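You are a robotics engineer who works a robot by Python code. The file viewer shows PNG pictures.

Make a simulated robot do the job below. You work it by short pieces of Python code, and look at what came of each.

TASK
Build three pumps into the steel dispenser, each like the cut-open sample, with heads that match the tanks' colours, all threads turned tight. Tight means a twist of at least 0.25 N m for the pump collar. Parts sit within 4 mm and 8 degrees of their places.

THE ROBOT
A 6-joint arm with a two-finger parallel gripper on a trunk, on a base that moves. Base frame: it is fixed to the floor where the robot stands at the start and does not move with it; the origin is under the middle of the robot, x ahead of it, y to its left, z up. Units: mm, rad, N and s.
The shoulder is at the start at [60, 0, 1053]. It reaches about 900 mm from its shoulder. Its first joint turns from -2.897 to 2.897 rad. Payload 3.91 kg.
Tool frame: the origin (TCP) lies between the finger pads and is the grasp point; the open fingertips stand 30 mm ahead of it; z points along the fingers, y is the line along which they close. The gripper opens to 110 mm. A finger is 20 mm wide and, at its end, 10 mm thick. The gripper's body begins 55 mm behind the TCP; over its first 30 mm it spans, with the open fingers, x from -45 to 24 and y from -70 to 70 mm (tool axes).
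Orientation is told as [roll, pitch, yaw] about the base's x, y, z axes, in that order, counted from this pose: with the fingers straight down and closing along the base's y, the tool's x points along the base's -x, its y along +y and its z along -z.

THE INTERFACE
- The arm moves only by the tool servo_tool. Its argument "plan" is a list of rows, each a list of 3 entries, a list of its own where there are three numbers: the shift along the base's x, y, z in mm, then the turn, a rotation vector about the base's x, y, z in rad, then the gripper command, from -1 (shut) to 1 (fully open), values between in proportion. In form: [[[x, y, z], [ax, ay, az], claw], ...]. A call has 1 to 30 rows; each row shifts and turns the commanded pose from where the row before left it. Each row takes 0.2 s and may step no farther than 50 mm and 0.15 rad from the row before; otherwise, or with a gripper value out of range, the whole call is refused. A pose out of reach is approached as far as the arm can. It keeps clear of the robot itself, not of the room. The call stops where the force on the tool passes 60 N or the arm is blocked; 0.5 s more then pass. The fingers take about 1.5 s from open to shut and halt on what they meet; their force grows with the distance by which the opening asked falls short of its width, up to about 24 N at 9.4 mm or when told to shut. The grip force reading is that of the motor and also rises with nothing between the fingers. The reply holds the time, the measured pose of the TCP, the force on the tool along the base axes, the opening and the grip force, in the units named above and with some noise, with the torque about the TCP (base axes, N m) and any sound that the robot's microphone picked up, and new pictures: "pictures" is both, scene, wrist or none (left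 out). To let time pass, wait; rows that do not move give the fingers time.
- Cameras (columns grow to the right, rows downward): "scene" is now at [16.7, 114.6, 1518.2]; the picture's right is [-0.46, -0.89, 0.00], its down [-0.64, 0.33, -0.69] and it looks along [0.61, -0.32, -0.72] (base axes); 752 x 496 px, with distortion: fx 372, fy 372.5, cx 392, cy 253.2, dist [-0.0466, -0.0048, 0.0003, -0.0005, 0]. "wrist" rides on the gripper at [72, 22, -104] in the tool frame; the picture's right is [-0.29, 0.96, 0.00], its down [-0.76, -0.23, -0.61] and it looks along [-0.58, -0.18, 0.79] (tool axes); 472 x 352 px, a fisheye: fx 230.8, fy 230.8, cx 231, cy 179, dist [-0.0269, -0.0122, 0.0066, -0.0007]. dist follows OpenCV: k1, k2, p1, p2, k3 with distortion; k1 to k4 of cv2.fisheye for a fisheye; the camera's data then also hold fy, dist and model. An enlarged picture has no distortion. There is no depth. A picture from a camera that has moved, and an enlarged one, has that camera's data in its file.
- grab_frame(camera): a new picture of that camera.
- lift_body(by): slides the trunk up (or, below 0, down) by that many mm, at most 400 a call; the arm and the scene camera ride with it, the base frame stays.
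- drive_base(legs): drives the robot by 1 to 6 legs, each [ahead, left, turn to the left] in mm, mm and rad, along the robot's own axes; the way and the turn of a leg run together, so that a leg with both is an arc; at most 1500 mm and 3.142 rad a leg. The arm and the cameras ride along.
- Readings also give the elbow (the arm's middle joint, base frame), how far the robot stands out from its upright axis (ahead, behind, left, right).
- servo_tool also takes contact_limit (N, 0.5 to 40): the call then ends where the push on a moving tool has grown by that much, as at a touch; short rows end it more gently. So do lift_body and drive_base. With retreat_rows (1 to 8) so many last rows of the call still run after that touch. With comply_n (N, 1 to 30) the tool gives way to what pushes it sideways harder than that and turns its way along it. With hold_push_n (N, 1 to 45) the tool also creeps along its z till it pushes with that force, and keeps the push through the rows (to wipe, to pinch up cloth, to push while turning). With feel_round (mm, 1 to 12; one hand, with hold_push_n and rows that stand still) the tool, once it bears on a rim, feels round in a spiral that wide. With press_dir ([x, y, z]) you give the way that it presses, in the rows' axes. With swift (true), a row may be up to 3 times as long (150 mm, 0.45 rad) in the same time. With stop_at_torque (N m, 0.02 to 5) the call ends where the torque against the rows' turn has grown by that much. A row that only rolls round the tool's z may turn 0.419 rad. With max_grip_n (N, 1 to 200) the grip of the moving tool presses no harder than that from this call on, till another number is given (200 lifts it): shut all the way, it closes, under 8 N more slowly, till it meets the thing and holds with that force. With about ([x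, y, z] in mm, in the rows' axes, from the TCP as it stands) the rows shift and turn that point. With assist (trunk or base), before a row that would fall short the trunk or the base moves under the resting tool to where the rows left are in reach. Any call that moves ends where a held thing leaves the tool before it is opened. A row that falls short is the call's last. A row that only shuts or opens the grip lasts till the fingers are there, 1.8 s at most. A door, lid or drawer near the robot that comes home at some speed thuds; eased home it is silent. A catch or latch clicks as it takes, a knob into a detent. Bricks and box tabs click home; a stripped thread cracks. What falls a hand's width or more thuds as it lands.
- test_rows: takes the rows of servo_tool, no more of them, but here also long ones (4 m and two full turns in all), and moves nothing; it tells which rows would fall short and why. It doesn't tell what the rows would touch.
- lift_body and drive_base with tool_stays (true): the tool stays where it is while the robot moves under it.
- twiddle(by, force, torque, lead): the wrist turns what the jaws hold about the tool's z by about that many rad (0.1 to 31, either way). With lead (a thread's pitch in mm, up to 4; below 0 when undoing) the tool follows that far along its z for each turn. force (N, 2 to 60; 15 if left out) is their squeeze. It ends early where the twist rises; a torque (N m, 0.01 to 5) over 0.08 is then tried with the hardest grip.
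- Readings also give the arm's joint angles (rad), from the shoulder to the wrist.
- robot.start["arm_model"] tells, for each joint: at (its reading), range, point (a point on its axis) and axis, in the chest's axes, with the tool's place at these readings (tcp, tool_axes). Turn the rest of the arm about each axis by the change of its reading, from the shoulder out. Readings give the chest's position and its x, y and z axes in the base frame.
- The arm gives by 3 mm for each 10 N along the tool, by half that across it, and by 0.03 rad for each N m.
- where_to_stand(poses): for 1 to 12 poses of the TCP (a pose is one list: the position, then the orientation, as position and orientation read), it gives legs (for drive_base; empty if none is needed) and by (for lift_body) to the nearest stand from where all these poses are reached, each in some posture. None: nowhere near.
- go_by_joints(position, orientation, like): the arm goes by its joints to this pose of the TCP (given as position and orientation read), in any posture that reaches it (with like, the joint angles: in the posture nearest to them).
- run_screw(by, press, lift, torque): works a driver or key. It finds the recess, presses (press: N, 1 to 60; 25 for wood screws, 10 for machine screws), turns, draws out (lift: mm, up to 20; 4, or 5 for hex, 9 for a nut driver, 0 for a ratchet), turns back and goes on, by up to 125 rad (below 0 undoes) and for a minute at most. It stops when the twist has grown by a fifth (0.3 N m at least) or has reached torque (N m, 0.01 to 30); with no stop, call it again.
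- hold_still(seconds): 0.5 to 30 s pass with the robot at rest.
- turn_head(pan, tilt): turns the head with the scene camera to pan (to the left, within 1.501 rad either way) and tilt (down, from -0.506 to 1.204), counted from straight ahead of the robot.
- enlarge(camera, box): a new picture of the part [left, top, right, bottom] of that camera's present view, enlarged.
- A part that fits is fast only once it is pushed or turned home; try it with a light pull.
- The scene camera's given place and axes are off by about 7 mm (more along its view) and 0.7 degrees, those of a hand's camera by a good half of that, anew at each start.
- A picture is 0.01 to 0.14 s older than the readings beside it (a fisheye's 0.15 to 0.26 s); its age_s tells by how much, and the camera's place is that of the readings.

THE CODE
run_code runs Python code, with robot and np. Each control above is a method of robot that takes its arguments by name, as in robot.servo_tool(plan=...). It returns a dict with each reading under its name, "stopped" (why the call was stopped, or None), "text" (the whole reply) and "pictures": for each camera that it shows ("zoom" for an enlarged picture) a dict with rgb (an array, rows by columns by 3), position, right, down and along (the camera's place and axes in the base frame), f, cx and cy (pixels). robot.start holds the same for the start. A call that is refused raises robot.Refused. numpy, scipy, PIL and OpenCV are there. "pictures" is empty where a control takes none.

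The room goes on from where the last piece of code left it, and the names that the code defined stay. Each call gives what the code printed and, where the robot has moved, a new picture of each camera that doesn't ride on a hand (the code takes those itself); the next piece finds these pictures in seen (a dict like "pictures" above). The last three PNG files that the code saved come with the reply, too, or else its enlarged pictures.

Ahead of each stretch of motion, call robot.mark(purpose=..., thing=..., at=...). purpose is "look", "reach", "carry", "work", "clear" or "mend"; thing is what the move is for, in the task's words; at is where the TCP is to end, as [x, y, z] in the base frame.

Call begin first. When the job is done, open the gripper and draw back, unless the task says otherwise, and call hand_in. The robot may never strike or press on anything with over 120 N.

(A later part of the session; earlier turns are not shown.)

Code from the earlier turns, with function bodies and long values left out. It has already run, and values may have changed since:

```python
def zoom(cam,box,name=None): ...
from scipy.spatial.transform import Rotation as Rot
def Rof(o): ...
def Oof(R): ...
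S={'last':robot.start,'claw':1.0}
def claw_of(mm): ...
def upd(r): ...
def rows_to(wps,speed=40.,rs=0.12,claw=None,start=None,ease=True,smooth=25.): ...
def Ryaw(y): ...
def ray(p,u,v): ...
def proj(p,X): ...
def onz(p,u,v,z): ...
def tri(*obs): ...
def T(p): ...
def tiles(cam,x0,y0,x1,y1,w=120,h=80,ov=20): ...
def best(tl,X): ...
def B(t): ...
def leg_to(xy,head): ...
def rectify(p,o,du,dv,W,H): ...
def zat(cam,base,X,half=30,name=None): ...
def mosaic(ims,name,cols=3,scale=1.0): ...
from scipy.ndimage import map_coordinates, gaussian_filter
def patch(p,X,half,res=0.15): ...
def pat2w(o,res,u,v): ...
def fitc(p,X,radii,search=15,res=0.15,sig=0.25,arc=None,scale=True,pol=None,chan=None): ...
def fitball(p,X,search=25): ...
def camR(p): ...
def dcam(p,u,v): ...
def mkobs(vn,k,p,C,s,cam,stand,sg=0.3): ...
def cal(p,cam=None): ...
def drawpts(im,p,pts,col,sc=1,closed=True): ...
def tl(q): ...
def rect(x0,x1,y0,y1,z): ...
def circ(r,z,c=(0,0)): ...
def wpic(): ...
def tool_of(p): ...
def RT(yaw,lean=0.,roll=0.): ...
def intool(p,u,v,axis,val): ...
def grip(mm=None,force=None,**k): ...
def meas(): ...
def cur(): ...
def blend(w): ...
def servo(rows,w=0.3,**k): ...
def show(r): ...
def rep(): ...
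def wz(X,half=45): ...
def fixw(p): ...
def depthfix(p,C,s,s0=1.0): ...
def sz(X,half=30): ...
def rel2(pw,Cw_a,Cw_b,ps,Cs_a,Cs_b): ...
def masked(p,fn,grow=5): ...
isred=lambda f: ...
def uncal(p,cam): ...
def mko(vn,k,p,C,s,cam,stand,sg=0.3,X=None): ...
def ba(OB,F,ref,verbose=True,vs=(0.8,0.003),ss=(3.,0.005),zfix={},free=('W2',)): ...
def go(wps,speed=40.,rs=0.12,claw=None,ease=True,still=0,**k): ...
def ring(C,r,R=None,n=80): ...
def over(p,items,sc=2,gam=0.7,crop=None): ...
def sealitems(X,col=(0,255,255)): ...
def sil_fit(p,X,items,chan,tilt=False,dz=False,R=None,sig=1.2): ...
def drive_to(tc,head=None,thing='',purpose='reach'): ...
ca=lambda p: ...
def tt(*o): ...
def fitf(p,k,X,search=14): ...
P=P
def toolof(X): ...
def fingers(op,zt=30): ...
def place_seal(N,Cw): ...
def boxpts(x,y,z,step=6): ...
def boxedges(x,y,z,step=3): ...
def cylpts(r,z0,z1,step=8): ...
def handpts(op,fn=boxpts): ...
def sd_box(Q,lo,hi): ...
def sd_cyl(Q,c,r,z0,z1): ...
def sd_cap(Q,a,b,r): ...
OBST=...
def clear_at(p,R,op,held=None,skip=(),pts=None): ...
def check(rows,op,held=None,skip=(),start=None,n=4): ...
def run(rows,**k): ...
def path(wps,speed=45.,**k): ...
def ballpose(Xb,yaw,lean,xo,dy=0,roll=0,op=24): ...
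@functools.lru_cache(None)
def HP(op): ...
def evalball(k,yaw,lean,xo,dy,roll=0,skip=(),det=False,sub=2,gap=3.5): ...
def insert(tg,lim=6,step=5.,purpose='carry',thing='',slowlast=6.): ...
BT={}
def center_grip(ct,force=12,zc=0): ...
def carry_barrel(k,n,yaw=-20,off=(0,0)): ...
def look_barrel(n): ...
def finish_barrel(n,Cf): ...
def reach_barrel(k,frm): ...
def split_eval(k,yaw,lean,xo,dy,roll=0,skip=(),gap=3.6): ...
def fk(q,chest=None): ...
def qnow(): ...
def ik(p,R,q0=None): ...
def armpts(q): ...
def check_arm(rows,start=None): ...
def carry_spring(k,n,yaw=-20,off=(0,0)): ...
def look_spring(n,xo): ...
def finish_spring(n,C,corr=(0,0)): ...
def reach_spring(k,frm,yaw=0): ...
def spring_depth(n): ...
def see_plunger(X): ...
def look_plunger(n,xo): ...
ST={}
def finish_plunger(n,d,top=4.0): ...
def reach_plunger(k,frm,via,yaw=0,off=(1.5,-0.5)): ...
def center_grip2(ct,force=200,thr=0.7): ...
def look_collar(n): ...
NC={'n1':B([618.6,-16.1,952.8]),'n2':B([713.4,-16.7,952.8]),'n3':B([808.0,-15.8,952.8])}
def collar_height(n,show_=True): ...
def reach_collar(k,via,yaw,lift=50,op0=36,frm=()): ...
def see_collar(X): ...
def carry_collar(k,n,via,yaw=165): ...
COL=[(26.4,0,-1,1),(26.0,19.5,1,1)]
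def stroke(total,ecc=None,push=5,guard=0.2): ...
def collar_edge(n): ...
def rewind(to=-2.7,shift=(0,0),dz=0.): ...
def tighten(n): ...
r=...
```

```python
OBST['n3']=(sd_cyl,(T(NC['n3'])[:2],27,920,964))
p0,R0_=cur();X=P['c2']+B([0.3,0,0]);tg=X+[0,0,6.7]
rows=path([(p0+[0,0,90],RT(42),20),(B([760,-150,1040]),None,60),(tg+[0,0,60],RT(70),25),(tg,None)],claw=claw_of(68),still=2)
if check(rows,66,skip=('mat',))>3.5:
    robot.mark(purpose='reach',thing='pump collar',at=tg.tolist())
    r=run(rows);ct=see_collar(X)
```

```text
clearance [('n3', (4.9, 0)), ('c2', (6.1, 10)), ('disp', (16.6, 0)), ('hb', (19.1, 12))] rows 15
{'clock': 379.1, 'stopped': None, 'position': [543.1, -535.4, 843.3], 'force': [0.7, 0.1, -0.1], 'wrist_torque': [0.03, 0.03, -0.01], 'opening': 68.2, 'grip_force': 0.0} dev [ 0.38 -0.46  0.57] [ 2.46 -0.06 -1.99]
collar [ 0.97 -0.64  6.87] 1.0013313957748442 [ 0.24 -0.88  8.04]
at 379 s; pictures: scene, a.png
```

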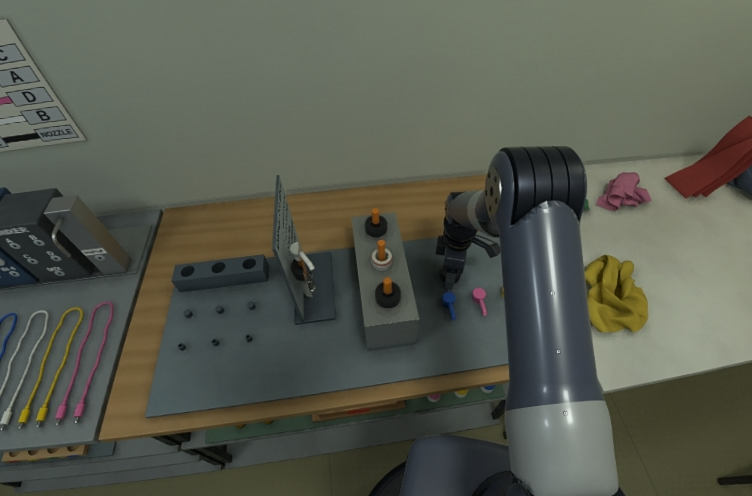

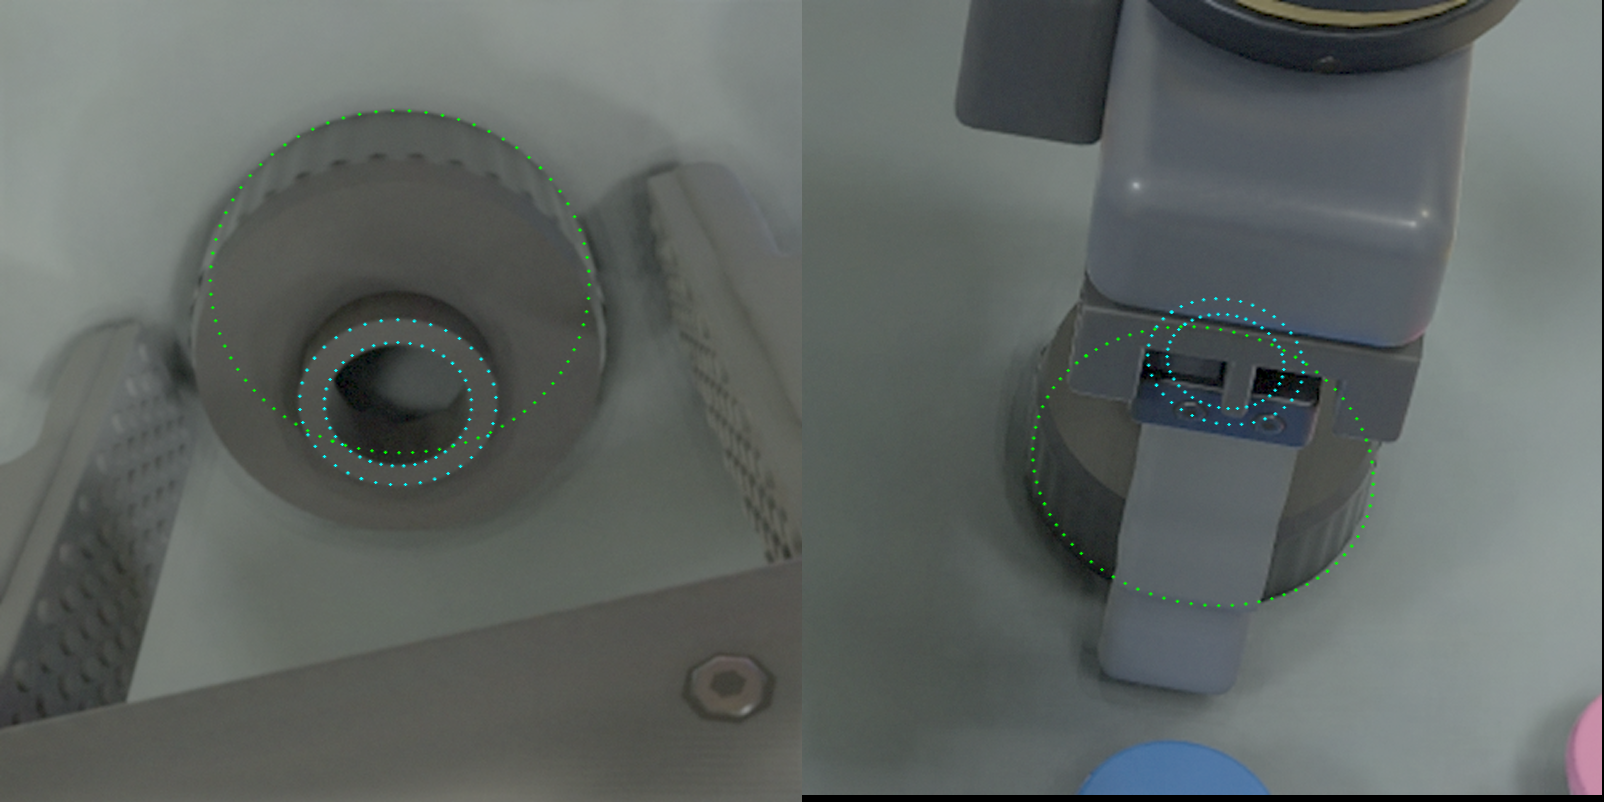

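```python
r=center_grip2([0,0],18)
Cc=carry_collar('c2','n2',[(B([728,-130,1045]),None,60)],yaw=168)
pt,Rt=cur();z=wz(pt+Rt@[0,0,25],60);zs=sz(pt+Rt@[0,0,45],28)
Cw,_,Qw=sil_fit(z,pt+Rt@[0,0,34],COL,[1,1,1]);Cs,_,Qs=sil_fit(zs,pt+Rt@[0,0,34],COL,[1,1,1]);print('outline',toolof(Cw),toolof(Cs),T(Cw)-T(BT['n2']),T(Cs)-T(BT['n2']))
```

```text
{'clock': 380.3, 'stopped': None, 'position': [542.8, -535.4, 843.3], 'force': [0.0, -0.8, 0.6], 'wrist_torque': [0.0, 0.0, 0.02], 'opening': 52.0, 'grip_force': 16.3} dev [-0.   -0.31  0.97] [ 5.3  -3.38 -0.9 ]
clearance [('stemn2', (17.4, 17)), ('hb', (27.1, 0)), ('hp', (48.5, 0)), ('hbs', (51.3, 0))] rows 20
{'clock': 384.4, 'stopped': None, 'position': [610.8, -368.7, 1039.3], 'force': [-0.6, -0.6, -0.5], 'wrist_torque': [0.02, 0.02, -0.05], 'opening': 52.0, 'grip_force': 16.7} dev [ 0.1  -0.15  1.07] [6.51 1.52 1.2 ]
tcp [ 610.41 -369.17 1038.12] T [ 713.15  -17.42 1038.12] ori deg [ -0.07  -0.09 168.02] [-0.639, 0.796, 0.0, 1.189, 0.009, 1.159, -2.704]
collar boss [1.05 0.34 6.7 ] 0.9997498998182331 [1.03 0.33 6.73]
 by scene [-1.76  0.21  6.7 ]
seal by wrist [ 1.82 -0.94  0.  ] scene [-0.05 -0.31  0.  ] tcp [-0.26 -0.01 85.32]
outline [ 1.11  0.19 34.  ] [-2.02  0.13 34.  ] [ 0.74 -0.37 51.32] [-2.31  0.34 51.32]
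at 384 s; pictures: scene, a.png
```

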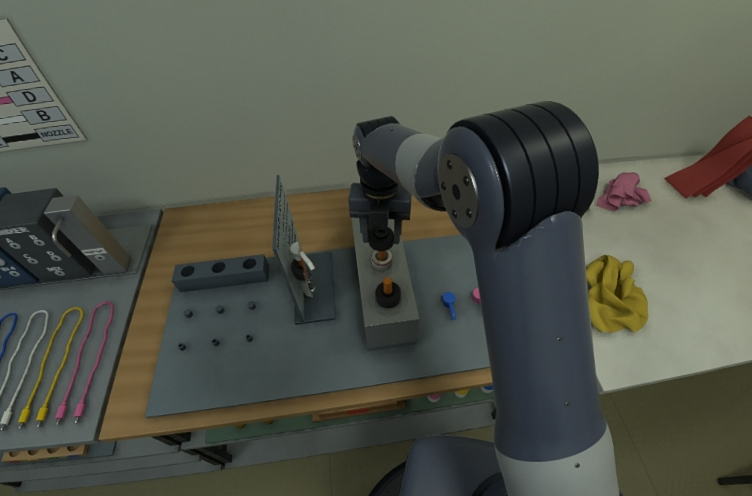

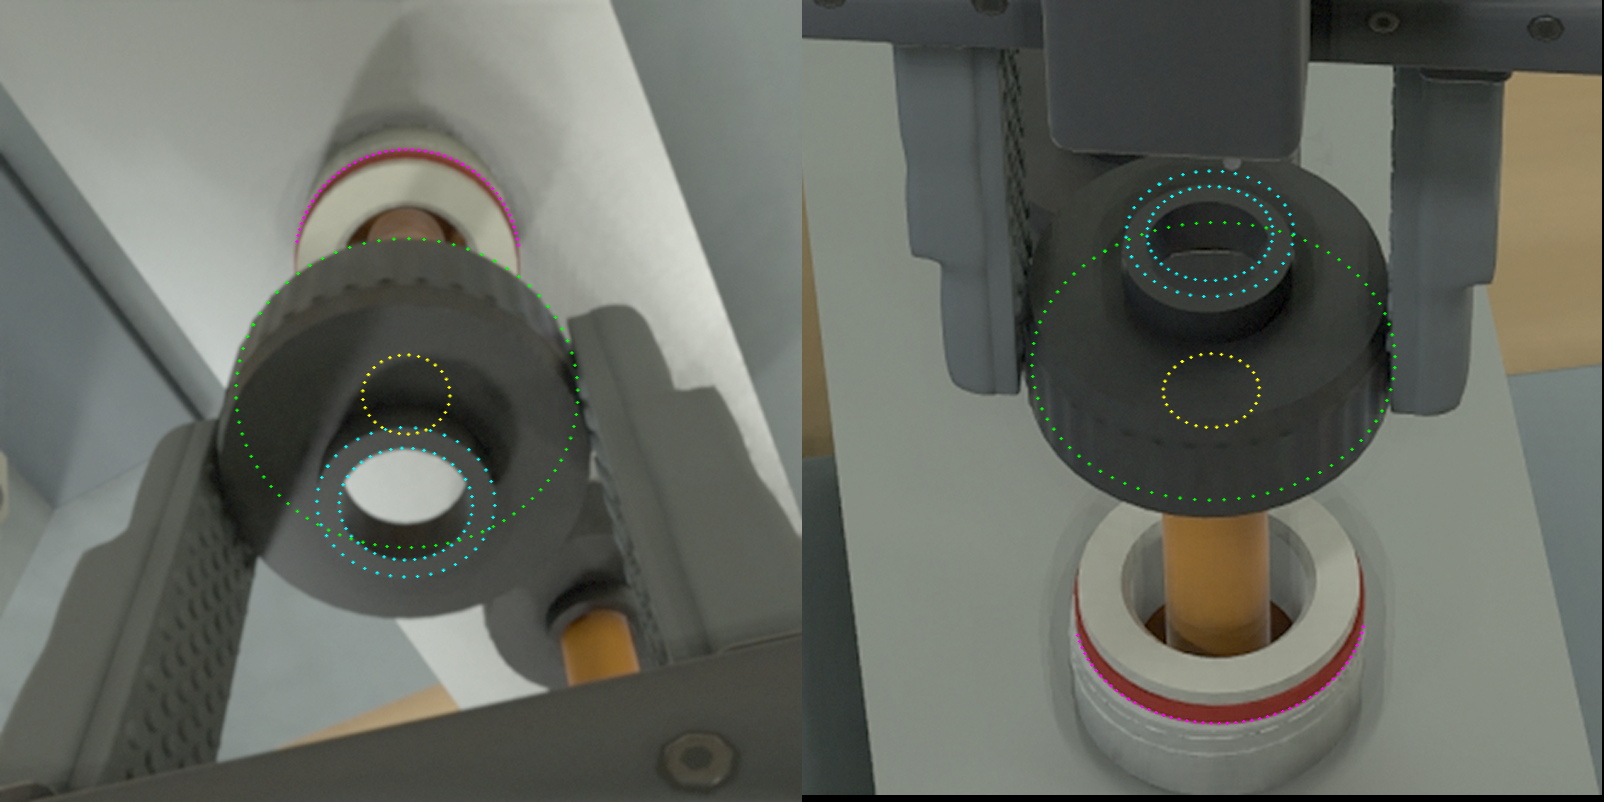

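```python
pt,Rt=cur()
r=insert(np.r_[(pt+B([1.45,-0.6,0]))[:2],977.0],lim=4,thing='pump collar',step=4.5,slowlast=8.);rep()
h0=collar_edge('n2')
if 979<r['position'][2]<983.5 and h0<948:
    r=stroke(5.45);h1=collar_edge('n2')
```

```text
{'clock': 387.9, 'stopped': "stopped in row 15: the force on the tool changed by as much as was asked; the commanded pose now lies on the row's line, as far along as the tool got", 'position': [612.5, -369.3, 982.4], 'force': [0.8, 0.6, 0.2], 'wrist_torque': [0.02, -0.01, -0.01], 'opening': 52.0, 'grip_force': 16.6} dev [0.62 1.05 5.4 ] [5.2  0.88 0.99]
tcp [ 611.99 -369.36  982.4 ] T [714.61 -16.81 982.4 ] ori deg [ -0.25  -0.33 168.08] [-0.637, 0.883, 0.0, 1.223, 0.01, 1.037, -2.705]
collar lower edge 946.0
!! dev (array([ 0.19,  0.64, -4.56]), array([-0.01, -0.01, -0.  ]))
{'clock': 391.7, 'stopped': None, 'position': [612.0, -369.1, 977.7], 'force': [0.1, 1.1, 3.8], 'wrist_torque': [-0.03, -0.04, 0.07], 'opening': 51.9, 'grip_force': 16.6} dev [0. 0. 0.] [0. 0. 0.]
tcp [ 612.18 -368.72  977.85] T [714.46 -16.15 977.85] ori deg [  -0.04    0.34 -144.42] [-0.639, 0.887, 0.0, 1.232, 0.005, 1.018, 2.752]
collar lower edge 942.75
at 392 s; pictures: scene, a.png
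```

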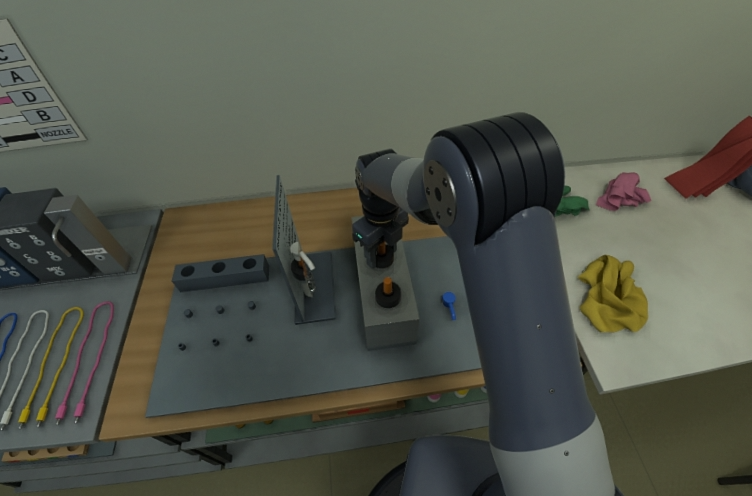

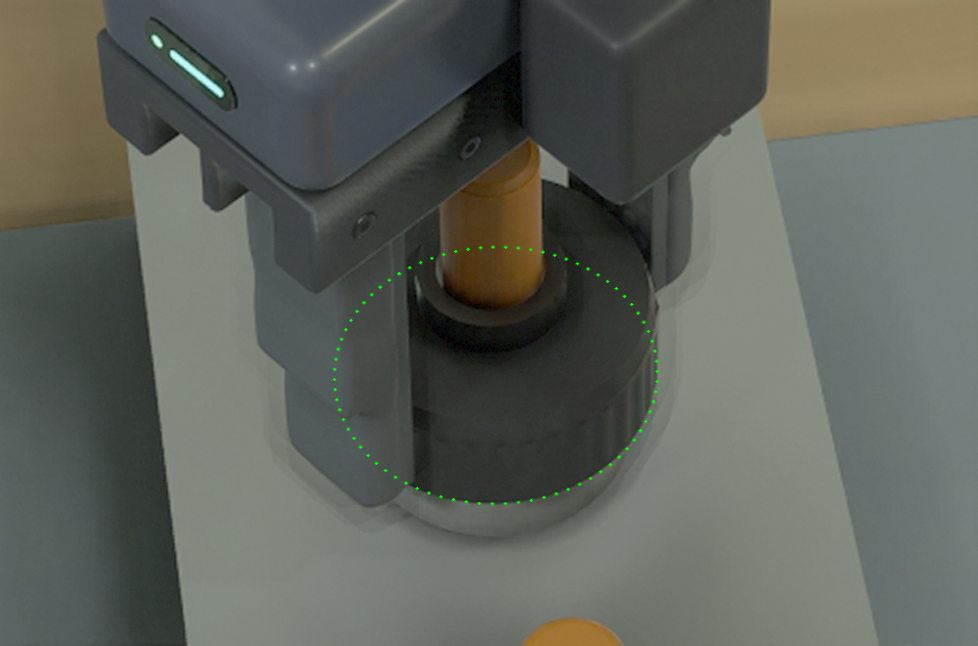

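```python
r=rewind(dz=2.2)
if not r['stopped'] and np.hypot(*r['force'][:2])<6:
    r=stroke(5.45);h2=collar_edge('n2')
    if not r['stopped']:
        r=rewind(to=-2.7,dz=2.2)
        r=stroke(3.7);h3=collar_edge('n2')
        r=tighten('n2')
```

```text
{'clock': 396.7, 'stopped': None, 'position': [612.2, -369.5, 978.2], 'force': [1.8, 0.7, -0.7], 'wrist_torque': [0.02, -0.02, 0.02], 'opening': 52.3, 'grip_force': 16.2} dev [ 0.32 -1.02 -2.02] [5.28 0.76 1.78]
!! dev (array([-0.63, -0.84, -5.3 ]), array([0.  , 0.  , 0.01]))
{'clock': 400.6, 'stopped': None, 'position': [611.3, -370.2, 973.9], 'force': [1.5, 1.8, 3.6], 'wrist_torque': [-0.02, 0.0, 0.02], 'opening': 52.2, 'grip_force': 15.8} dev [0. 0. 0.] [-0. -0. -0.]
tcp [ 611.64 -369.87  974.14] T [714.57 -17.42 974.14] ori deg [  -0.17    0.16 -144.42] [-0.639, 0.895, 0.0, 1.227, 0.007, 1.016, 2.754]
collar lower edge 939.25
{'clock': 405.6, 'stopped': None, 'position': [611.2, -370.7, 974.1], 'force': [0.1, 0.9, 0.2], 'wrist_torque': [-0.02, -0.04, -0.04], 'opening': 51.1, 'grip_force': 16.6} dev [-0.09 -0.26 -2.04] [-0.76 -0.61 -2.14]
{'clock': 408.4, 'stopped': None, 'position': [611.9, -368.5, 972.9], 'force': [-0.7, 3.3, 4.5], 'wrist_torque': [-0.15, 0.13, 0.04], 'opening': 50.5, 'grip_force': 16.4} dev [ 0.55  1.61 -2.72] [-0.24  6.78 -3.73]
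tcp [ 612.17 -368.33  973.01] T [714.26 -15.82 973.01] ori deg [ -0.18   0.22 -44.74] [-0.641, 0.901, 0.0, 1.225, 0.002, 1.018, 1.016]
collar lower edge 936.75
['clock: 428.2', 'position: [611.0, -369.8, 971.3]', 'wrist_torque: [0.02, 0.01, 0.01]', 'opening: 64.9', 'fingers rolled: 1.082', 'strokes: 3', 'stopped: the twist at the wrist rose to the torque asked for']
tcp [ 610.77 -369.24  971.55] T [713.49 -17.31 971.55] ori deg [ 0.26  0.11 55.75] [-0.639, 0.901, 0.0, 1.229, 0.003, 1.014, -0.74]
collar lower edge z (scene, wrist) [np.float64(934.0), np.float64(936.5)] sample gives 936.3
at 428 s; pictures: scene, a.png, b.png
```

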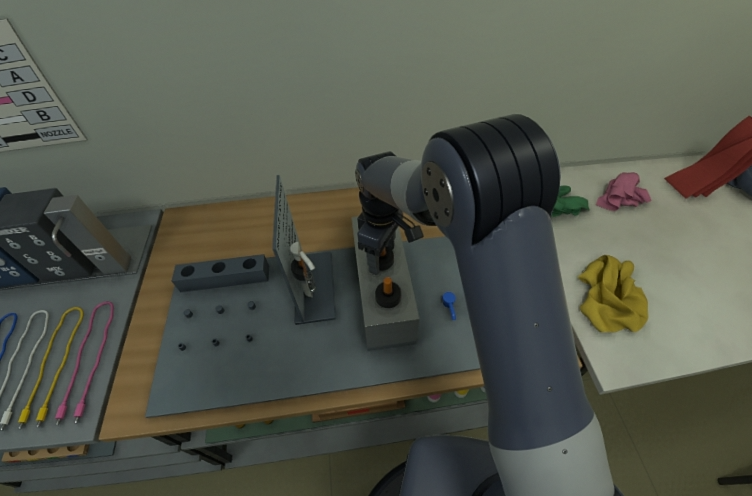

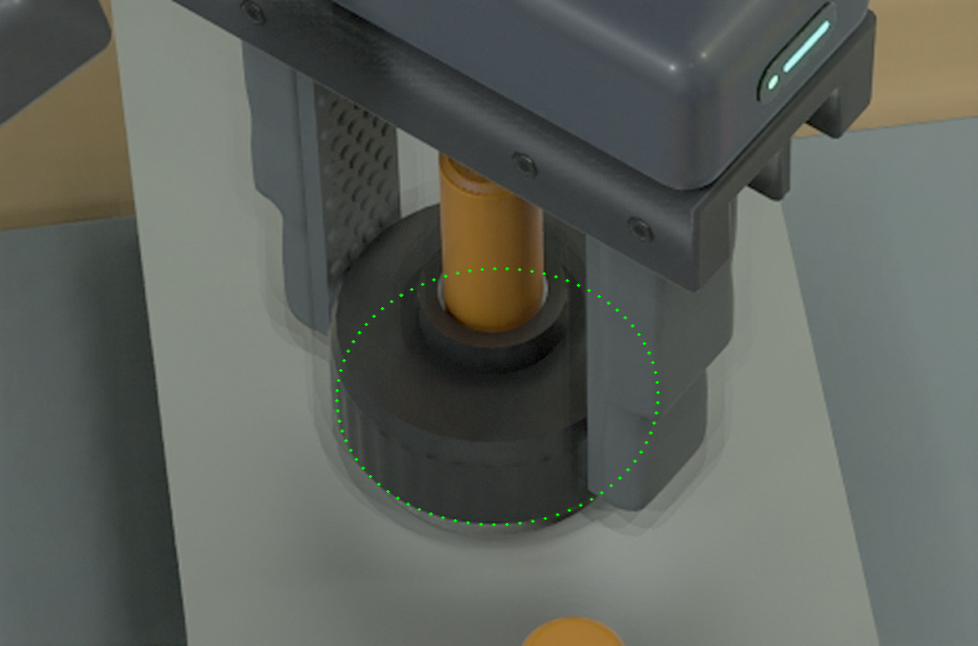

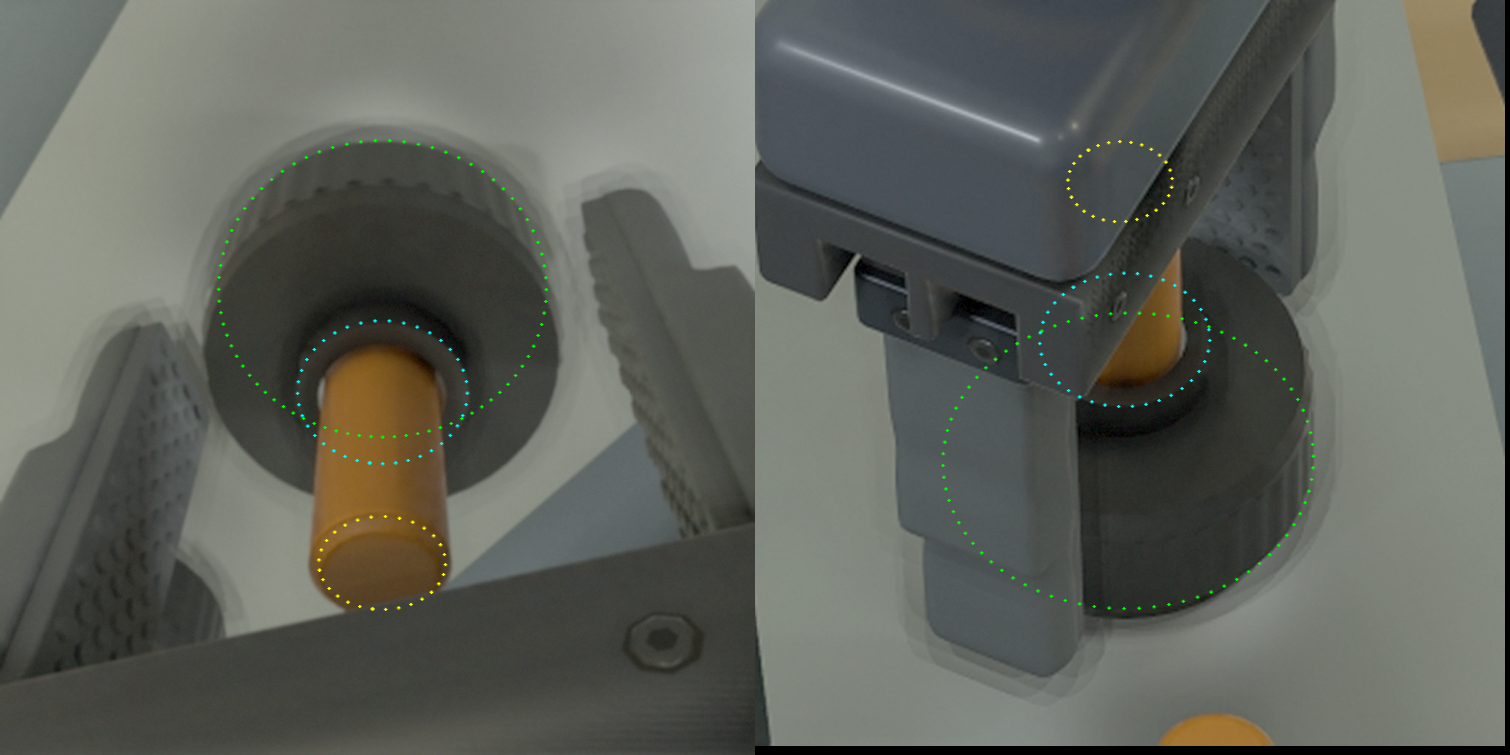

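```python
OBST['n2']=(sd_cyl,(T(NC['n2'])[:2],27,920,964))
def see_head(X):
    z=wz(X,58);zs=sz(X-[0,0,10],24)
    C,s,ov=fitc(z,X,[15.0],4);print('head',toolof(C),s,toolof(depthfix(z,C,s)))
    its=[(ring(C,15,n=50),(0,255,255)),(ring(C-[0,0,25.5],13),(0,255,0)),(np.array([C+B([-t,0,-6]) for t in range(15,45,2)]),(255,255,255))]
    mosaic([over(z,its,1.7,0.7),over(zs,its,1.6,0.7)[:,200:1000]],'a.png');return toolof(C)
def reach_head(k,lift,op0,via,frm=()):
    p0,R0_=cur();X=P[k]+B([0.3,0,0]);tg=X+[0,0,7.5]
    rows=path([(p0+[0,0,lift],R0_,20)]+via+[(tg+[0,0,55],RT(0),25),(tg,None)],claw=lambda f:claw_of(op0 if f<0.25 else 48),still=2)
    if min(check(rows[:6],op0,skip=frm),check(rows,48,skip=('mat',)+tuple(frm)))>3.5:
        robot.mark(purpose='reach',thing='head',at=tg.tolist())
        r=run(rows);return see_head(X)
ct=reach_head('hp',90,65,[(B([680,-160,1030]),None,60)],frm=('n2',))
```

```text
clearance [('disp', (21.2, 0)), ('stemn2', (23.2, 0)), ('n1', (25.5, 0)), ('n3', (25.5, 0))] rows 6
clearance [('hp', (7.5, 12)), ('stemn2', (14.7, 0)), ('hps', (17.7, 13)), ('hy', (18.2, 16))] rows 17
{'clock': 431.7, 'stopped': None, 'position': [452.3, -538.6, 840.3], 'force': [-0.1, 0.3, 0.2], 'wrist_torque': [-0.01, 0.02, 0.03], 'opening': 47.7, 'grip_force': 0.1} dev [ 0.88  0.05 -0.93] [-2.12 -1.66  1.11]
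head [ 0.21 -0.83  7.22] 1.0131573475620375 [ 1.11 -0.54  5.79]
at 432 s; pictures: scene, a.png
```

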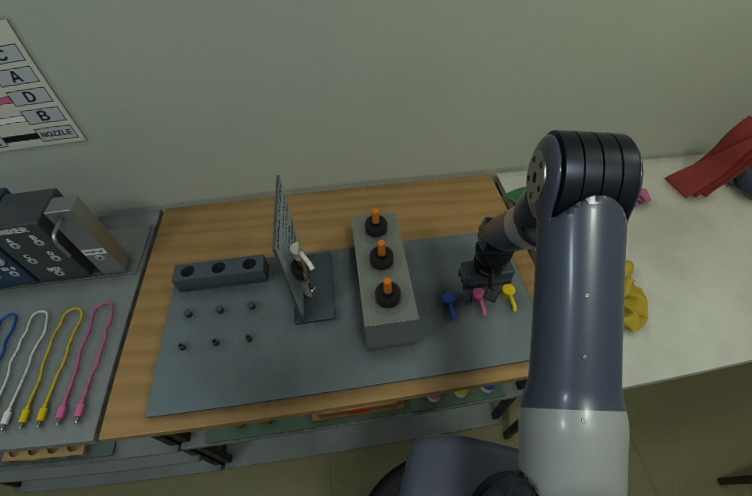

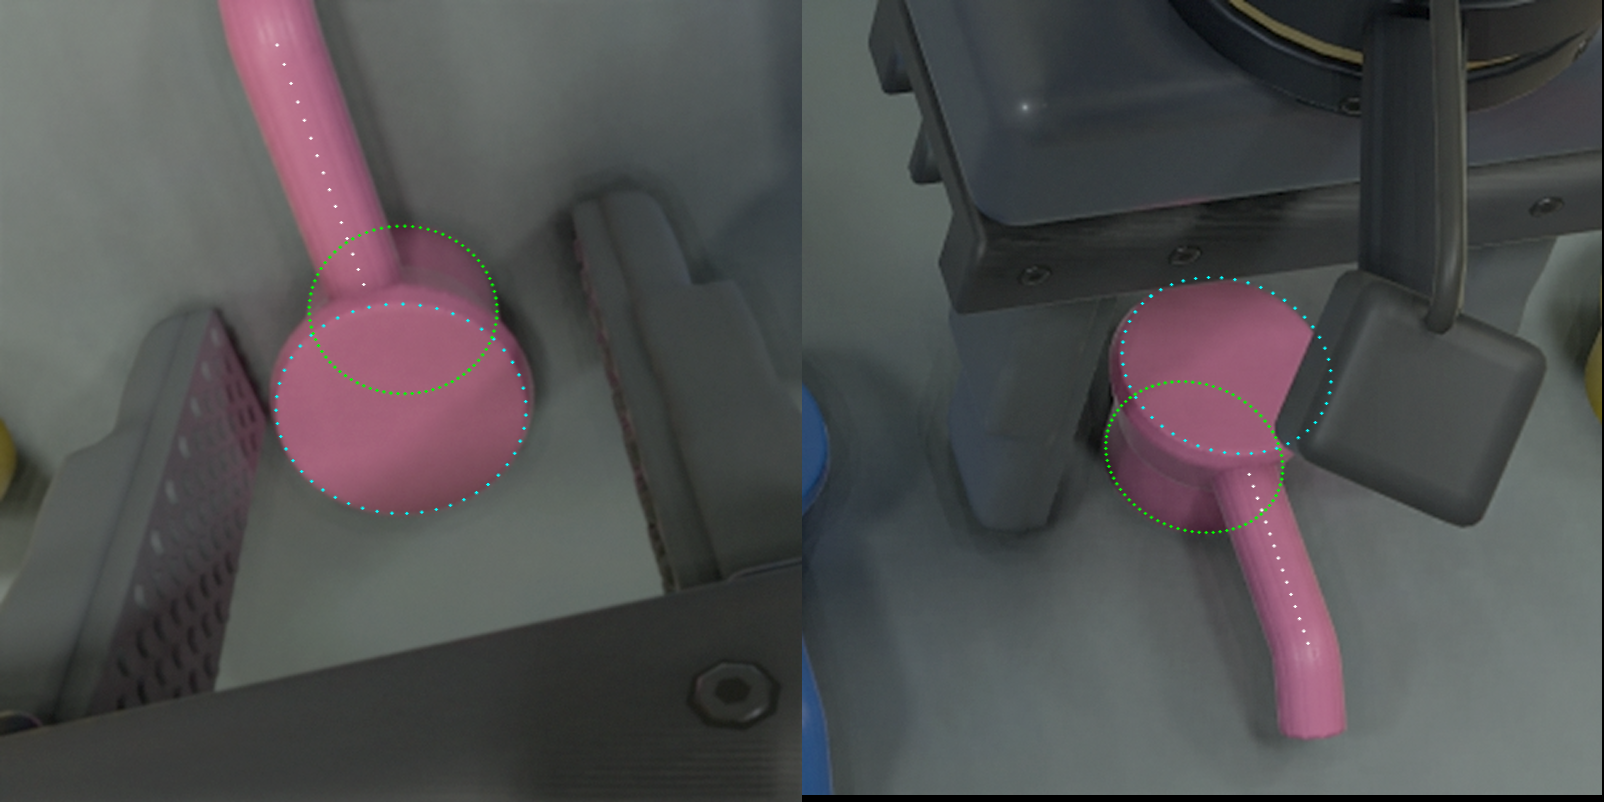

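```python
for n in ('n1','n2','n3'):
    X=NC[n]+[0,0,45];zs=sz(X,20);C,s,ov=fitc(zs,X,[7.0],3,pol=[-1],chan=[1,0.3,-1],scale=False) if n!='n3' else fitc(zs,X,[7.0],3,scale=False)
    ST[n]=C;print(n,T(C),T(C)-T(X))
heldhead=np.vstack([cylpts(15.5,7,33),boxpts((15,56),(-5,5),(9,27))])
def carry_head(k,n,via,xo):
    OBST.pop(k,None);OBST.pop(k+'s',None)
    p0,R0_=cur();Rg=RT(90);tg=NC[n]+[0,0,45+7+32.7]-Rg@[xo,0,0]
    rows=path([(p0+[0,0,70],R0_,40)]+via+[(tg+[0,0,18],Rg,20),(tg,None)],still=2,rs=0.14)
    if check(rows,31,heldhead,skip=('mat',))>3.5:
        robot.mark(purpose='carry',thing='head',at=(NC[n]+[0,0,45+20]).tolist())
        r=run(rows);rep();return look_head(n,xo)
def edges_lr(p,C,r,chan,zs_):
    """sideways offset of an upright cylinder (axis through C) as this camera sees it"""
    v=np.array(C)-p['position'];e=np.cross([0,0,1.],v);e/=np.linalg.norm(e)
    f=np.sqrt(p['rgb'].astype(float)+5)@np.array(chan,float);t=np.arange(-r-4,r+4,0.05)
    prof=np.mean([map_coordinates(f,proj(p,np.r_[C[:2],h]+t[:,None]*e)[:,::-1].T,order=1) for h in zs_],0)
    g=np.gradient(gaussian_filter(prof,3));a=t[np.argmax(np.where(t<-r+4,g,-9))];b=t[np.argmin(np.where(t>r-4,g,9))]
    return (a+b)/2,(b-a)/2,T(e)[:2]
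def look_head(n,xo):
    pt,Rt=cur();X=pt+Rt@[xo,0,7.2]
    z=wz(pt+Rt@[0,0,35],58);zs=sz(pt+Rt@[0,0,40],24)
    C,s,ov=fitc(z,X,[15.0],3);print('head top',toolof(C),s,'head-neck',T(C)-T(NC[n]))
    print('stem sideways wrist',edges_lr(z,NC[n],7.8,[1,0,-1],np.arange(968,976,1.)),'scene',edges_lr(zs,NC[n],7.8,[1,0,-1],np.arange(968,976,1.)))
    Cw,_,Qw=sil_fit(z,np.r_[NC[n][:2],936.3],COL[:1],[1,1,1]);print('collar by wrist',T(Cw)-T(NC[n]))
    its=[(ring(C,15,n=50),(0,255,255)),(ring(C-[0,0,25.5],13),(0,255,0)),(ring(NC[n]+[0,0,45],7.8,n=30),(255,255,0)),(ring(np.r_[NC[n][:2],963.6],11.8,n=40),(255,0,255))]
    mosaic([over(z,its+[(Qw,(255,0,255))],1.7,0.7),over(zs,its+[(fingers(S['last']['opening']),(255,255,255))],1.6,0.7)[:,200:1000]],'a.png');return C
r=center_grip2([0,0],200)
Ch=carry_head('hp','n3',[(B([770,-130,1045]),None,60)],0.5)
```

```text
n1 [618.69 -16.63 997.8 ] [0.39 0.17 0.  ]
n2 [713.84 -17.35 997.8 ] [0.74 0.05 0.  ]
n3 [808.   -16.51 997.8 ] [ 0.3  -0.01  0.  ]
{'clock': 432.5, 'stopped': None, 'position': [452.1, -538.8, 840.8], 'force': [0.7, 0.6, 1.7], 'wrist_torque': [-0.02, 0.04, 0.01], 'opening': 30.2, 'grip_force': 24.5} dev [ 0.35 -0.64 -0.12] [-0.67  0.83  2.69]
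clearance [('stemn3', (8.3, 16)), ('hy', (27.1, 0)), ('hb', (29.1, 0)), ('hys', (37.8, 0))] rows 19
{'clock': 436.4, 'stopped': None, 'position': [694.3, -415.1, 1038.6], 'force': [0.2, 0.2, 0.1], 'wrist_torque': [0.0, -0.01, 0.07], 'opening': 30.2, 'grip_force': 24.2} dev [ 1.4  -0.21  0.58] [ 3.6  -1.32  2.44]
tcp [ 693.61 -414.94 1037.67] T [ 808.1   -15.85 1037.67] ori deg [ 0.01 -0.07 90.04] [-0.607, 1.058, 0.0, 0.698, 0.003, 1.382, -1.372]
head top [ 0.53 -0.05  7.2 ] 0.9949946659678253 head-neck [ 0.45  0.13 77.67]
stem sideways wrist (np.float64(1.8750000000001936), np.float64(5.725000000000081), array([-0.96,  0.3 ])) scene (np.float64(0.025000000000167333), np.float64(8.175000000000116), array([0.09, 1.  ]))
collar by wrist [  0.9   -1.55 -16.5 ]
at 436 s; pictures: scene, a.png
```

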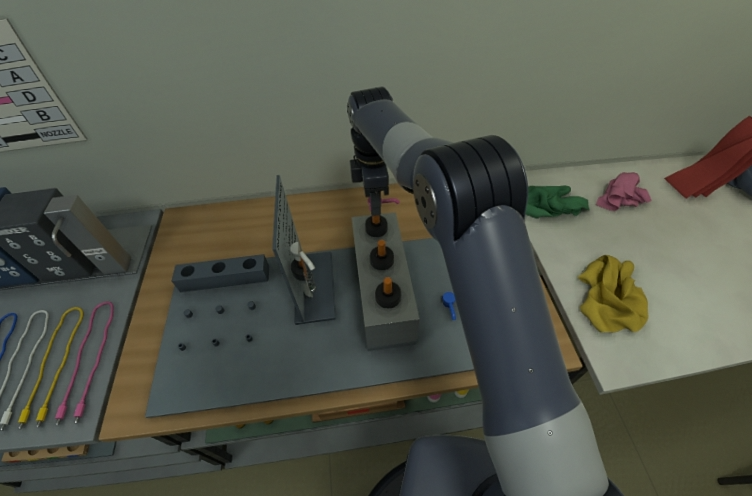

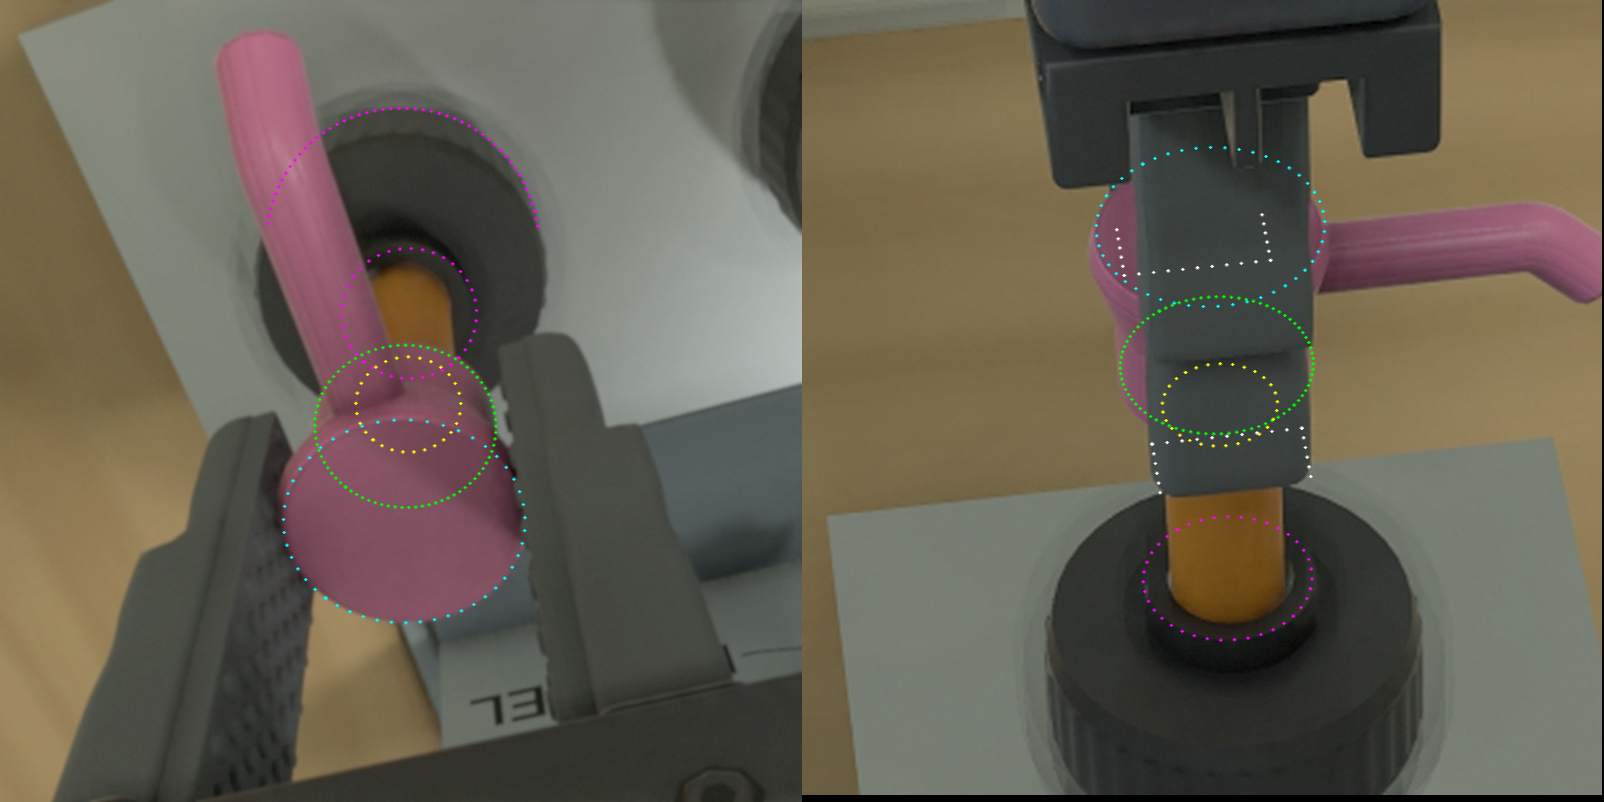

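```python
pt,Rt=cur()
r=insert(np.r_[(pt+B([0.1,-0.6,0]))[:2],1014.0],lim=5,thing='head',step=3.,slowlast=6.);rep();print(r.get('heard'))
pt,Rt=cur();z=wz(pt+Rt@[0,0,30],58);zs=sz(pt+Rt@[0,0,35],24)
C,s,ov=fitc(z,pt+Rt@[0.5,0,7.2],[15.0],3);print('head top',toolof(C),s)
mosaic([over(z,[],1.7,0.7),over(zs,[],1.6,0.7)[:,200:1000]],'a.png')
```

```text
{'clock': 438.2, 'stopped': "stopped in row 6: the force on the tool changed by as much as was asked; the commanded pose now lies on the row's line, as far along as the tool got", 'position': [694.4, -417.1, 1025.1], 'force': [-0.7, 1.1, -0.6], 'wrist_torque': [0.01, 0.05, 0.0], 'opening': 30.2, 'grip_force': 24.1} dev [ 0.41 -0.6  12.1 ] [ 2.92 -0.56 -0.58]
tcp [ 693.82 -416.11 1026.1 ] T [ 808.85  -16.76 1026.1 ] ori deg [ 0.07 -0.23 90.01] [-0.604, 1.072, 0.0, 0.712, 0.003, 1.358, -1.372]
None
head top [ 0.54 -0.06  7.2 ] 0.9964115558857742
at 438 s; pictures: scene, a.png
```

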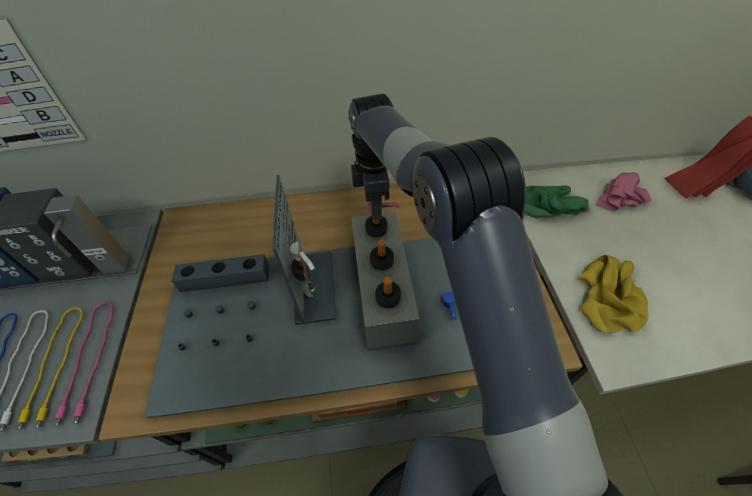

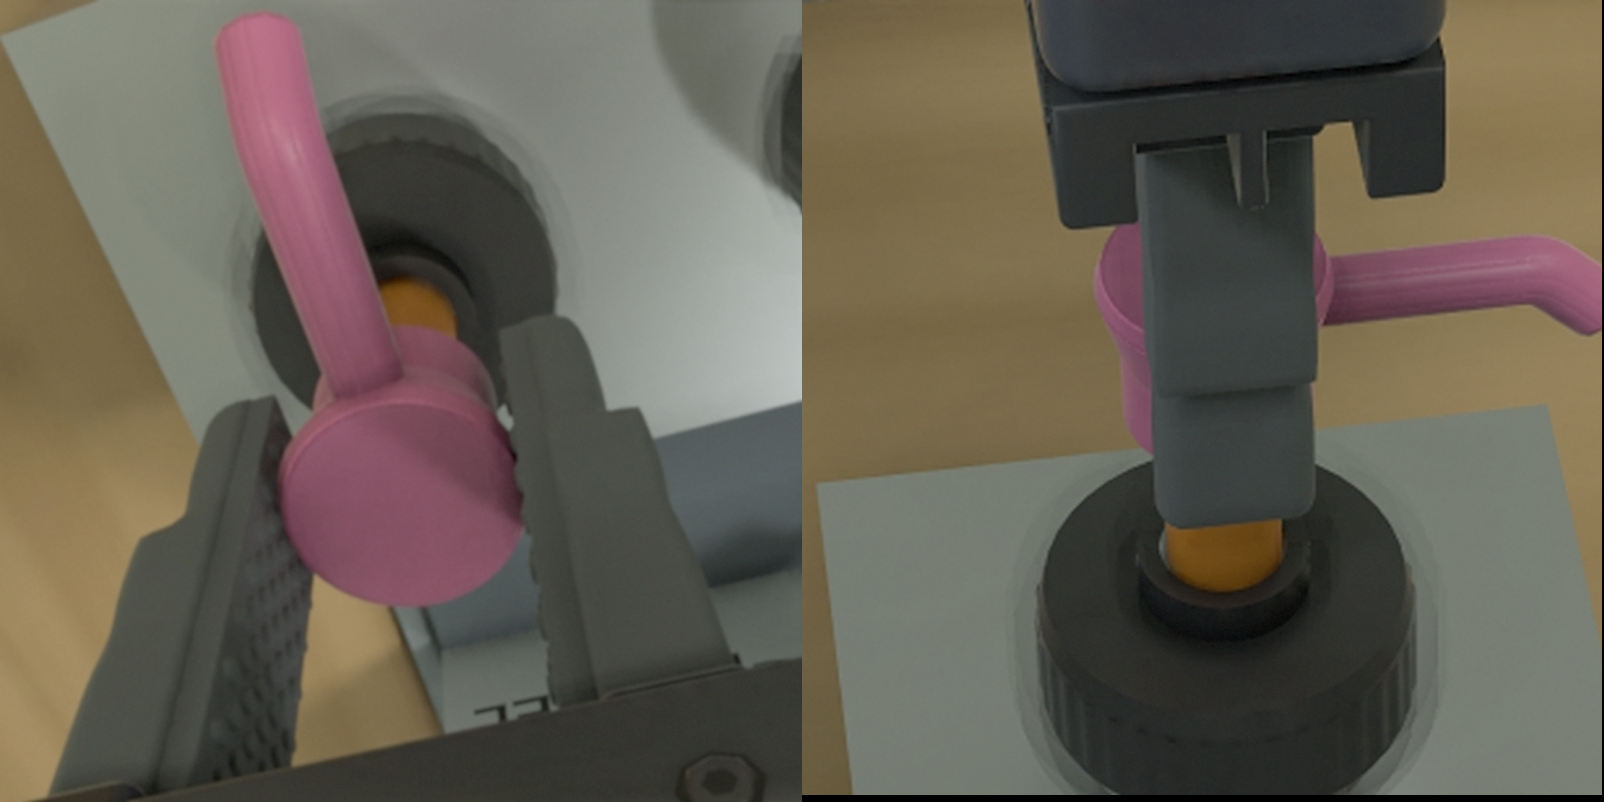

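```python
print(cur()); print(OBST.keys())
```

```text
(array([ 693.82, -416.11, 1026.1 ]), array([[-0.5 , -0.87,  0.  ],
       [-0.87,  0.5 ,  0.  ],
       [-0.  ,  0.  , -1.  ]]))
dict_keys(['mat', 'disp', 'board', 'sbase', 'sample', 'shead', 'sspring', 'spout', 'spout2', 'rack', 'wall', 'n1', 'n2', 'n3', 'hb', 'hbs', 'hy', 'hys', 't0', 't1', 't2', 'stemn2', 'stemn1', 'stemn3'])
at 438 s; pictures: none, as the robot has not moved
```

```python
p0,R0=cur()
robot.mark(purpose='work',thing='head',at=[float(p0[0]),float(p0[1]),1015.0])
r=run([[[0,0,-1.5],[0,0,0],-1.0]]*8+[[[0,0,0],[0,0,0],-1.0]]*2,contact_limit=22)
print(r['text']);rep()
C=look_head('n3',0)
```

```text
!! dev (array([-0.16,  0.28,  5.92]), array([-0.  , -0.01,  0.53]))
{'clock': 440.4, 'stopped': None, 'position': [694.1, -416.1, 1019.8], 'force': [-0.1, -0.6, 10.4], 'wrist_torque': [-0.02, 0.02, 0.02], 'opening': 30.2, 'grip_force': 24.1} dev [-0.12  0.2   4.14] [ -3.29  -3.53 368.72]
clock: 440.4
position: [694.1, -416.1, 1019.8]
orientation: [-0.005, -0.001, 1.052]
force: [-0.1, -0.6, 10.4]
mean force: [0.09, -0.49, 10.01]
wrist_torque: [-0.02, 0.02, 0.02]
opening: 30.2
grip_force: 24.1
joint angles: [-0.606, 1.075, 0.0, 0.723, 0.003, 1.337, -1.372]
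elbow: [383.6, -317.4, 1332.0]
joints allow a turn about the tool's z of: [4.363, -1.571]
trunk travel left (down, up): [-571.0, 19.0]
robot x, y, heading: [60.7, -167.3, -0.925]
stands out: [637.0, 296.0, 412.0, 296.0]
chest position: [62.1, -172.4, 1131.4]
chest axes: [[0.6034, -0.7974, -0.0005], [0.7974, 0.6034, -0.001], [0.0011, 0.0002, 1.0]]
head pan, tilt: [0.248, 0.899]
heard: snap
tcp [ 693.65 -415.82 1020.02] T [ 808.57  -16.6  1020.02] ori deg [-0.33 -0.21 59.95] [-0.606, 1.075, 0.0, 0.723, 0.003, 1.337, -1.372]
head top [ 0.53 -0.08  7.2 ] 0.995450294014368 head-neck [ 1.23 -0.5  60.02]
stem sideways wrist (np.float64(2.7250000000002057), np.float64(8.275000000000118), array([-0.97, -0.23])) scene (np.float64(-0.07499999999983409), np.float64(6.375000000000091), array([0.09, 1.  ]))
collar by wrist [  2.05  -1.   -16.5 ]
at 440 s; pictures: scene, a.png
```

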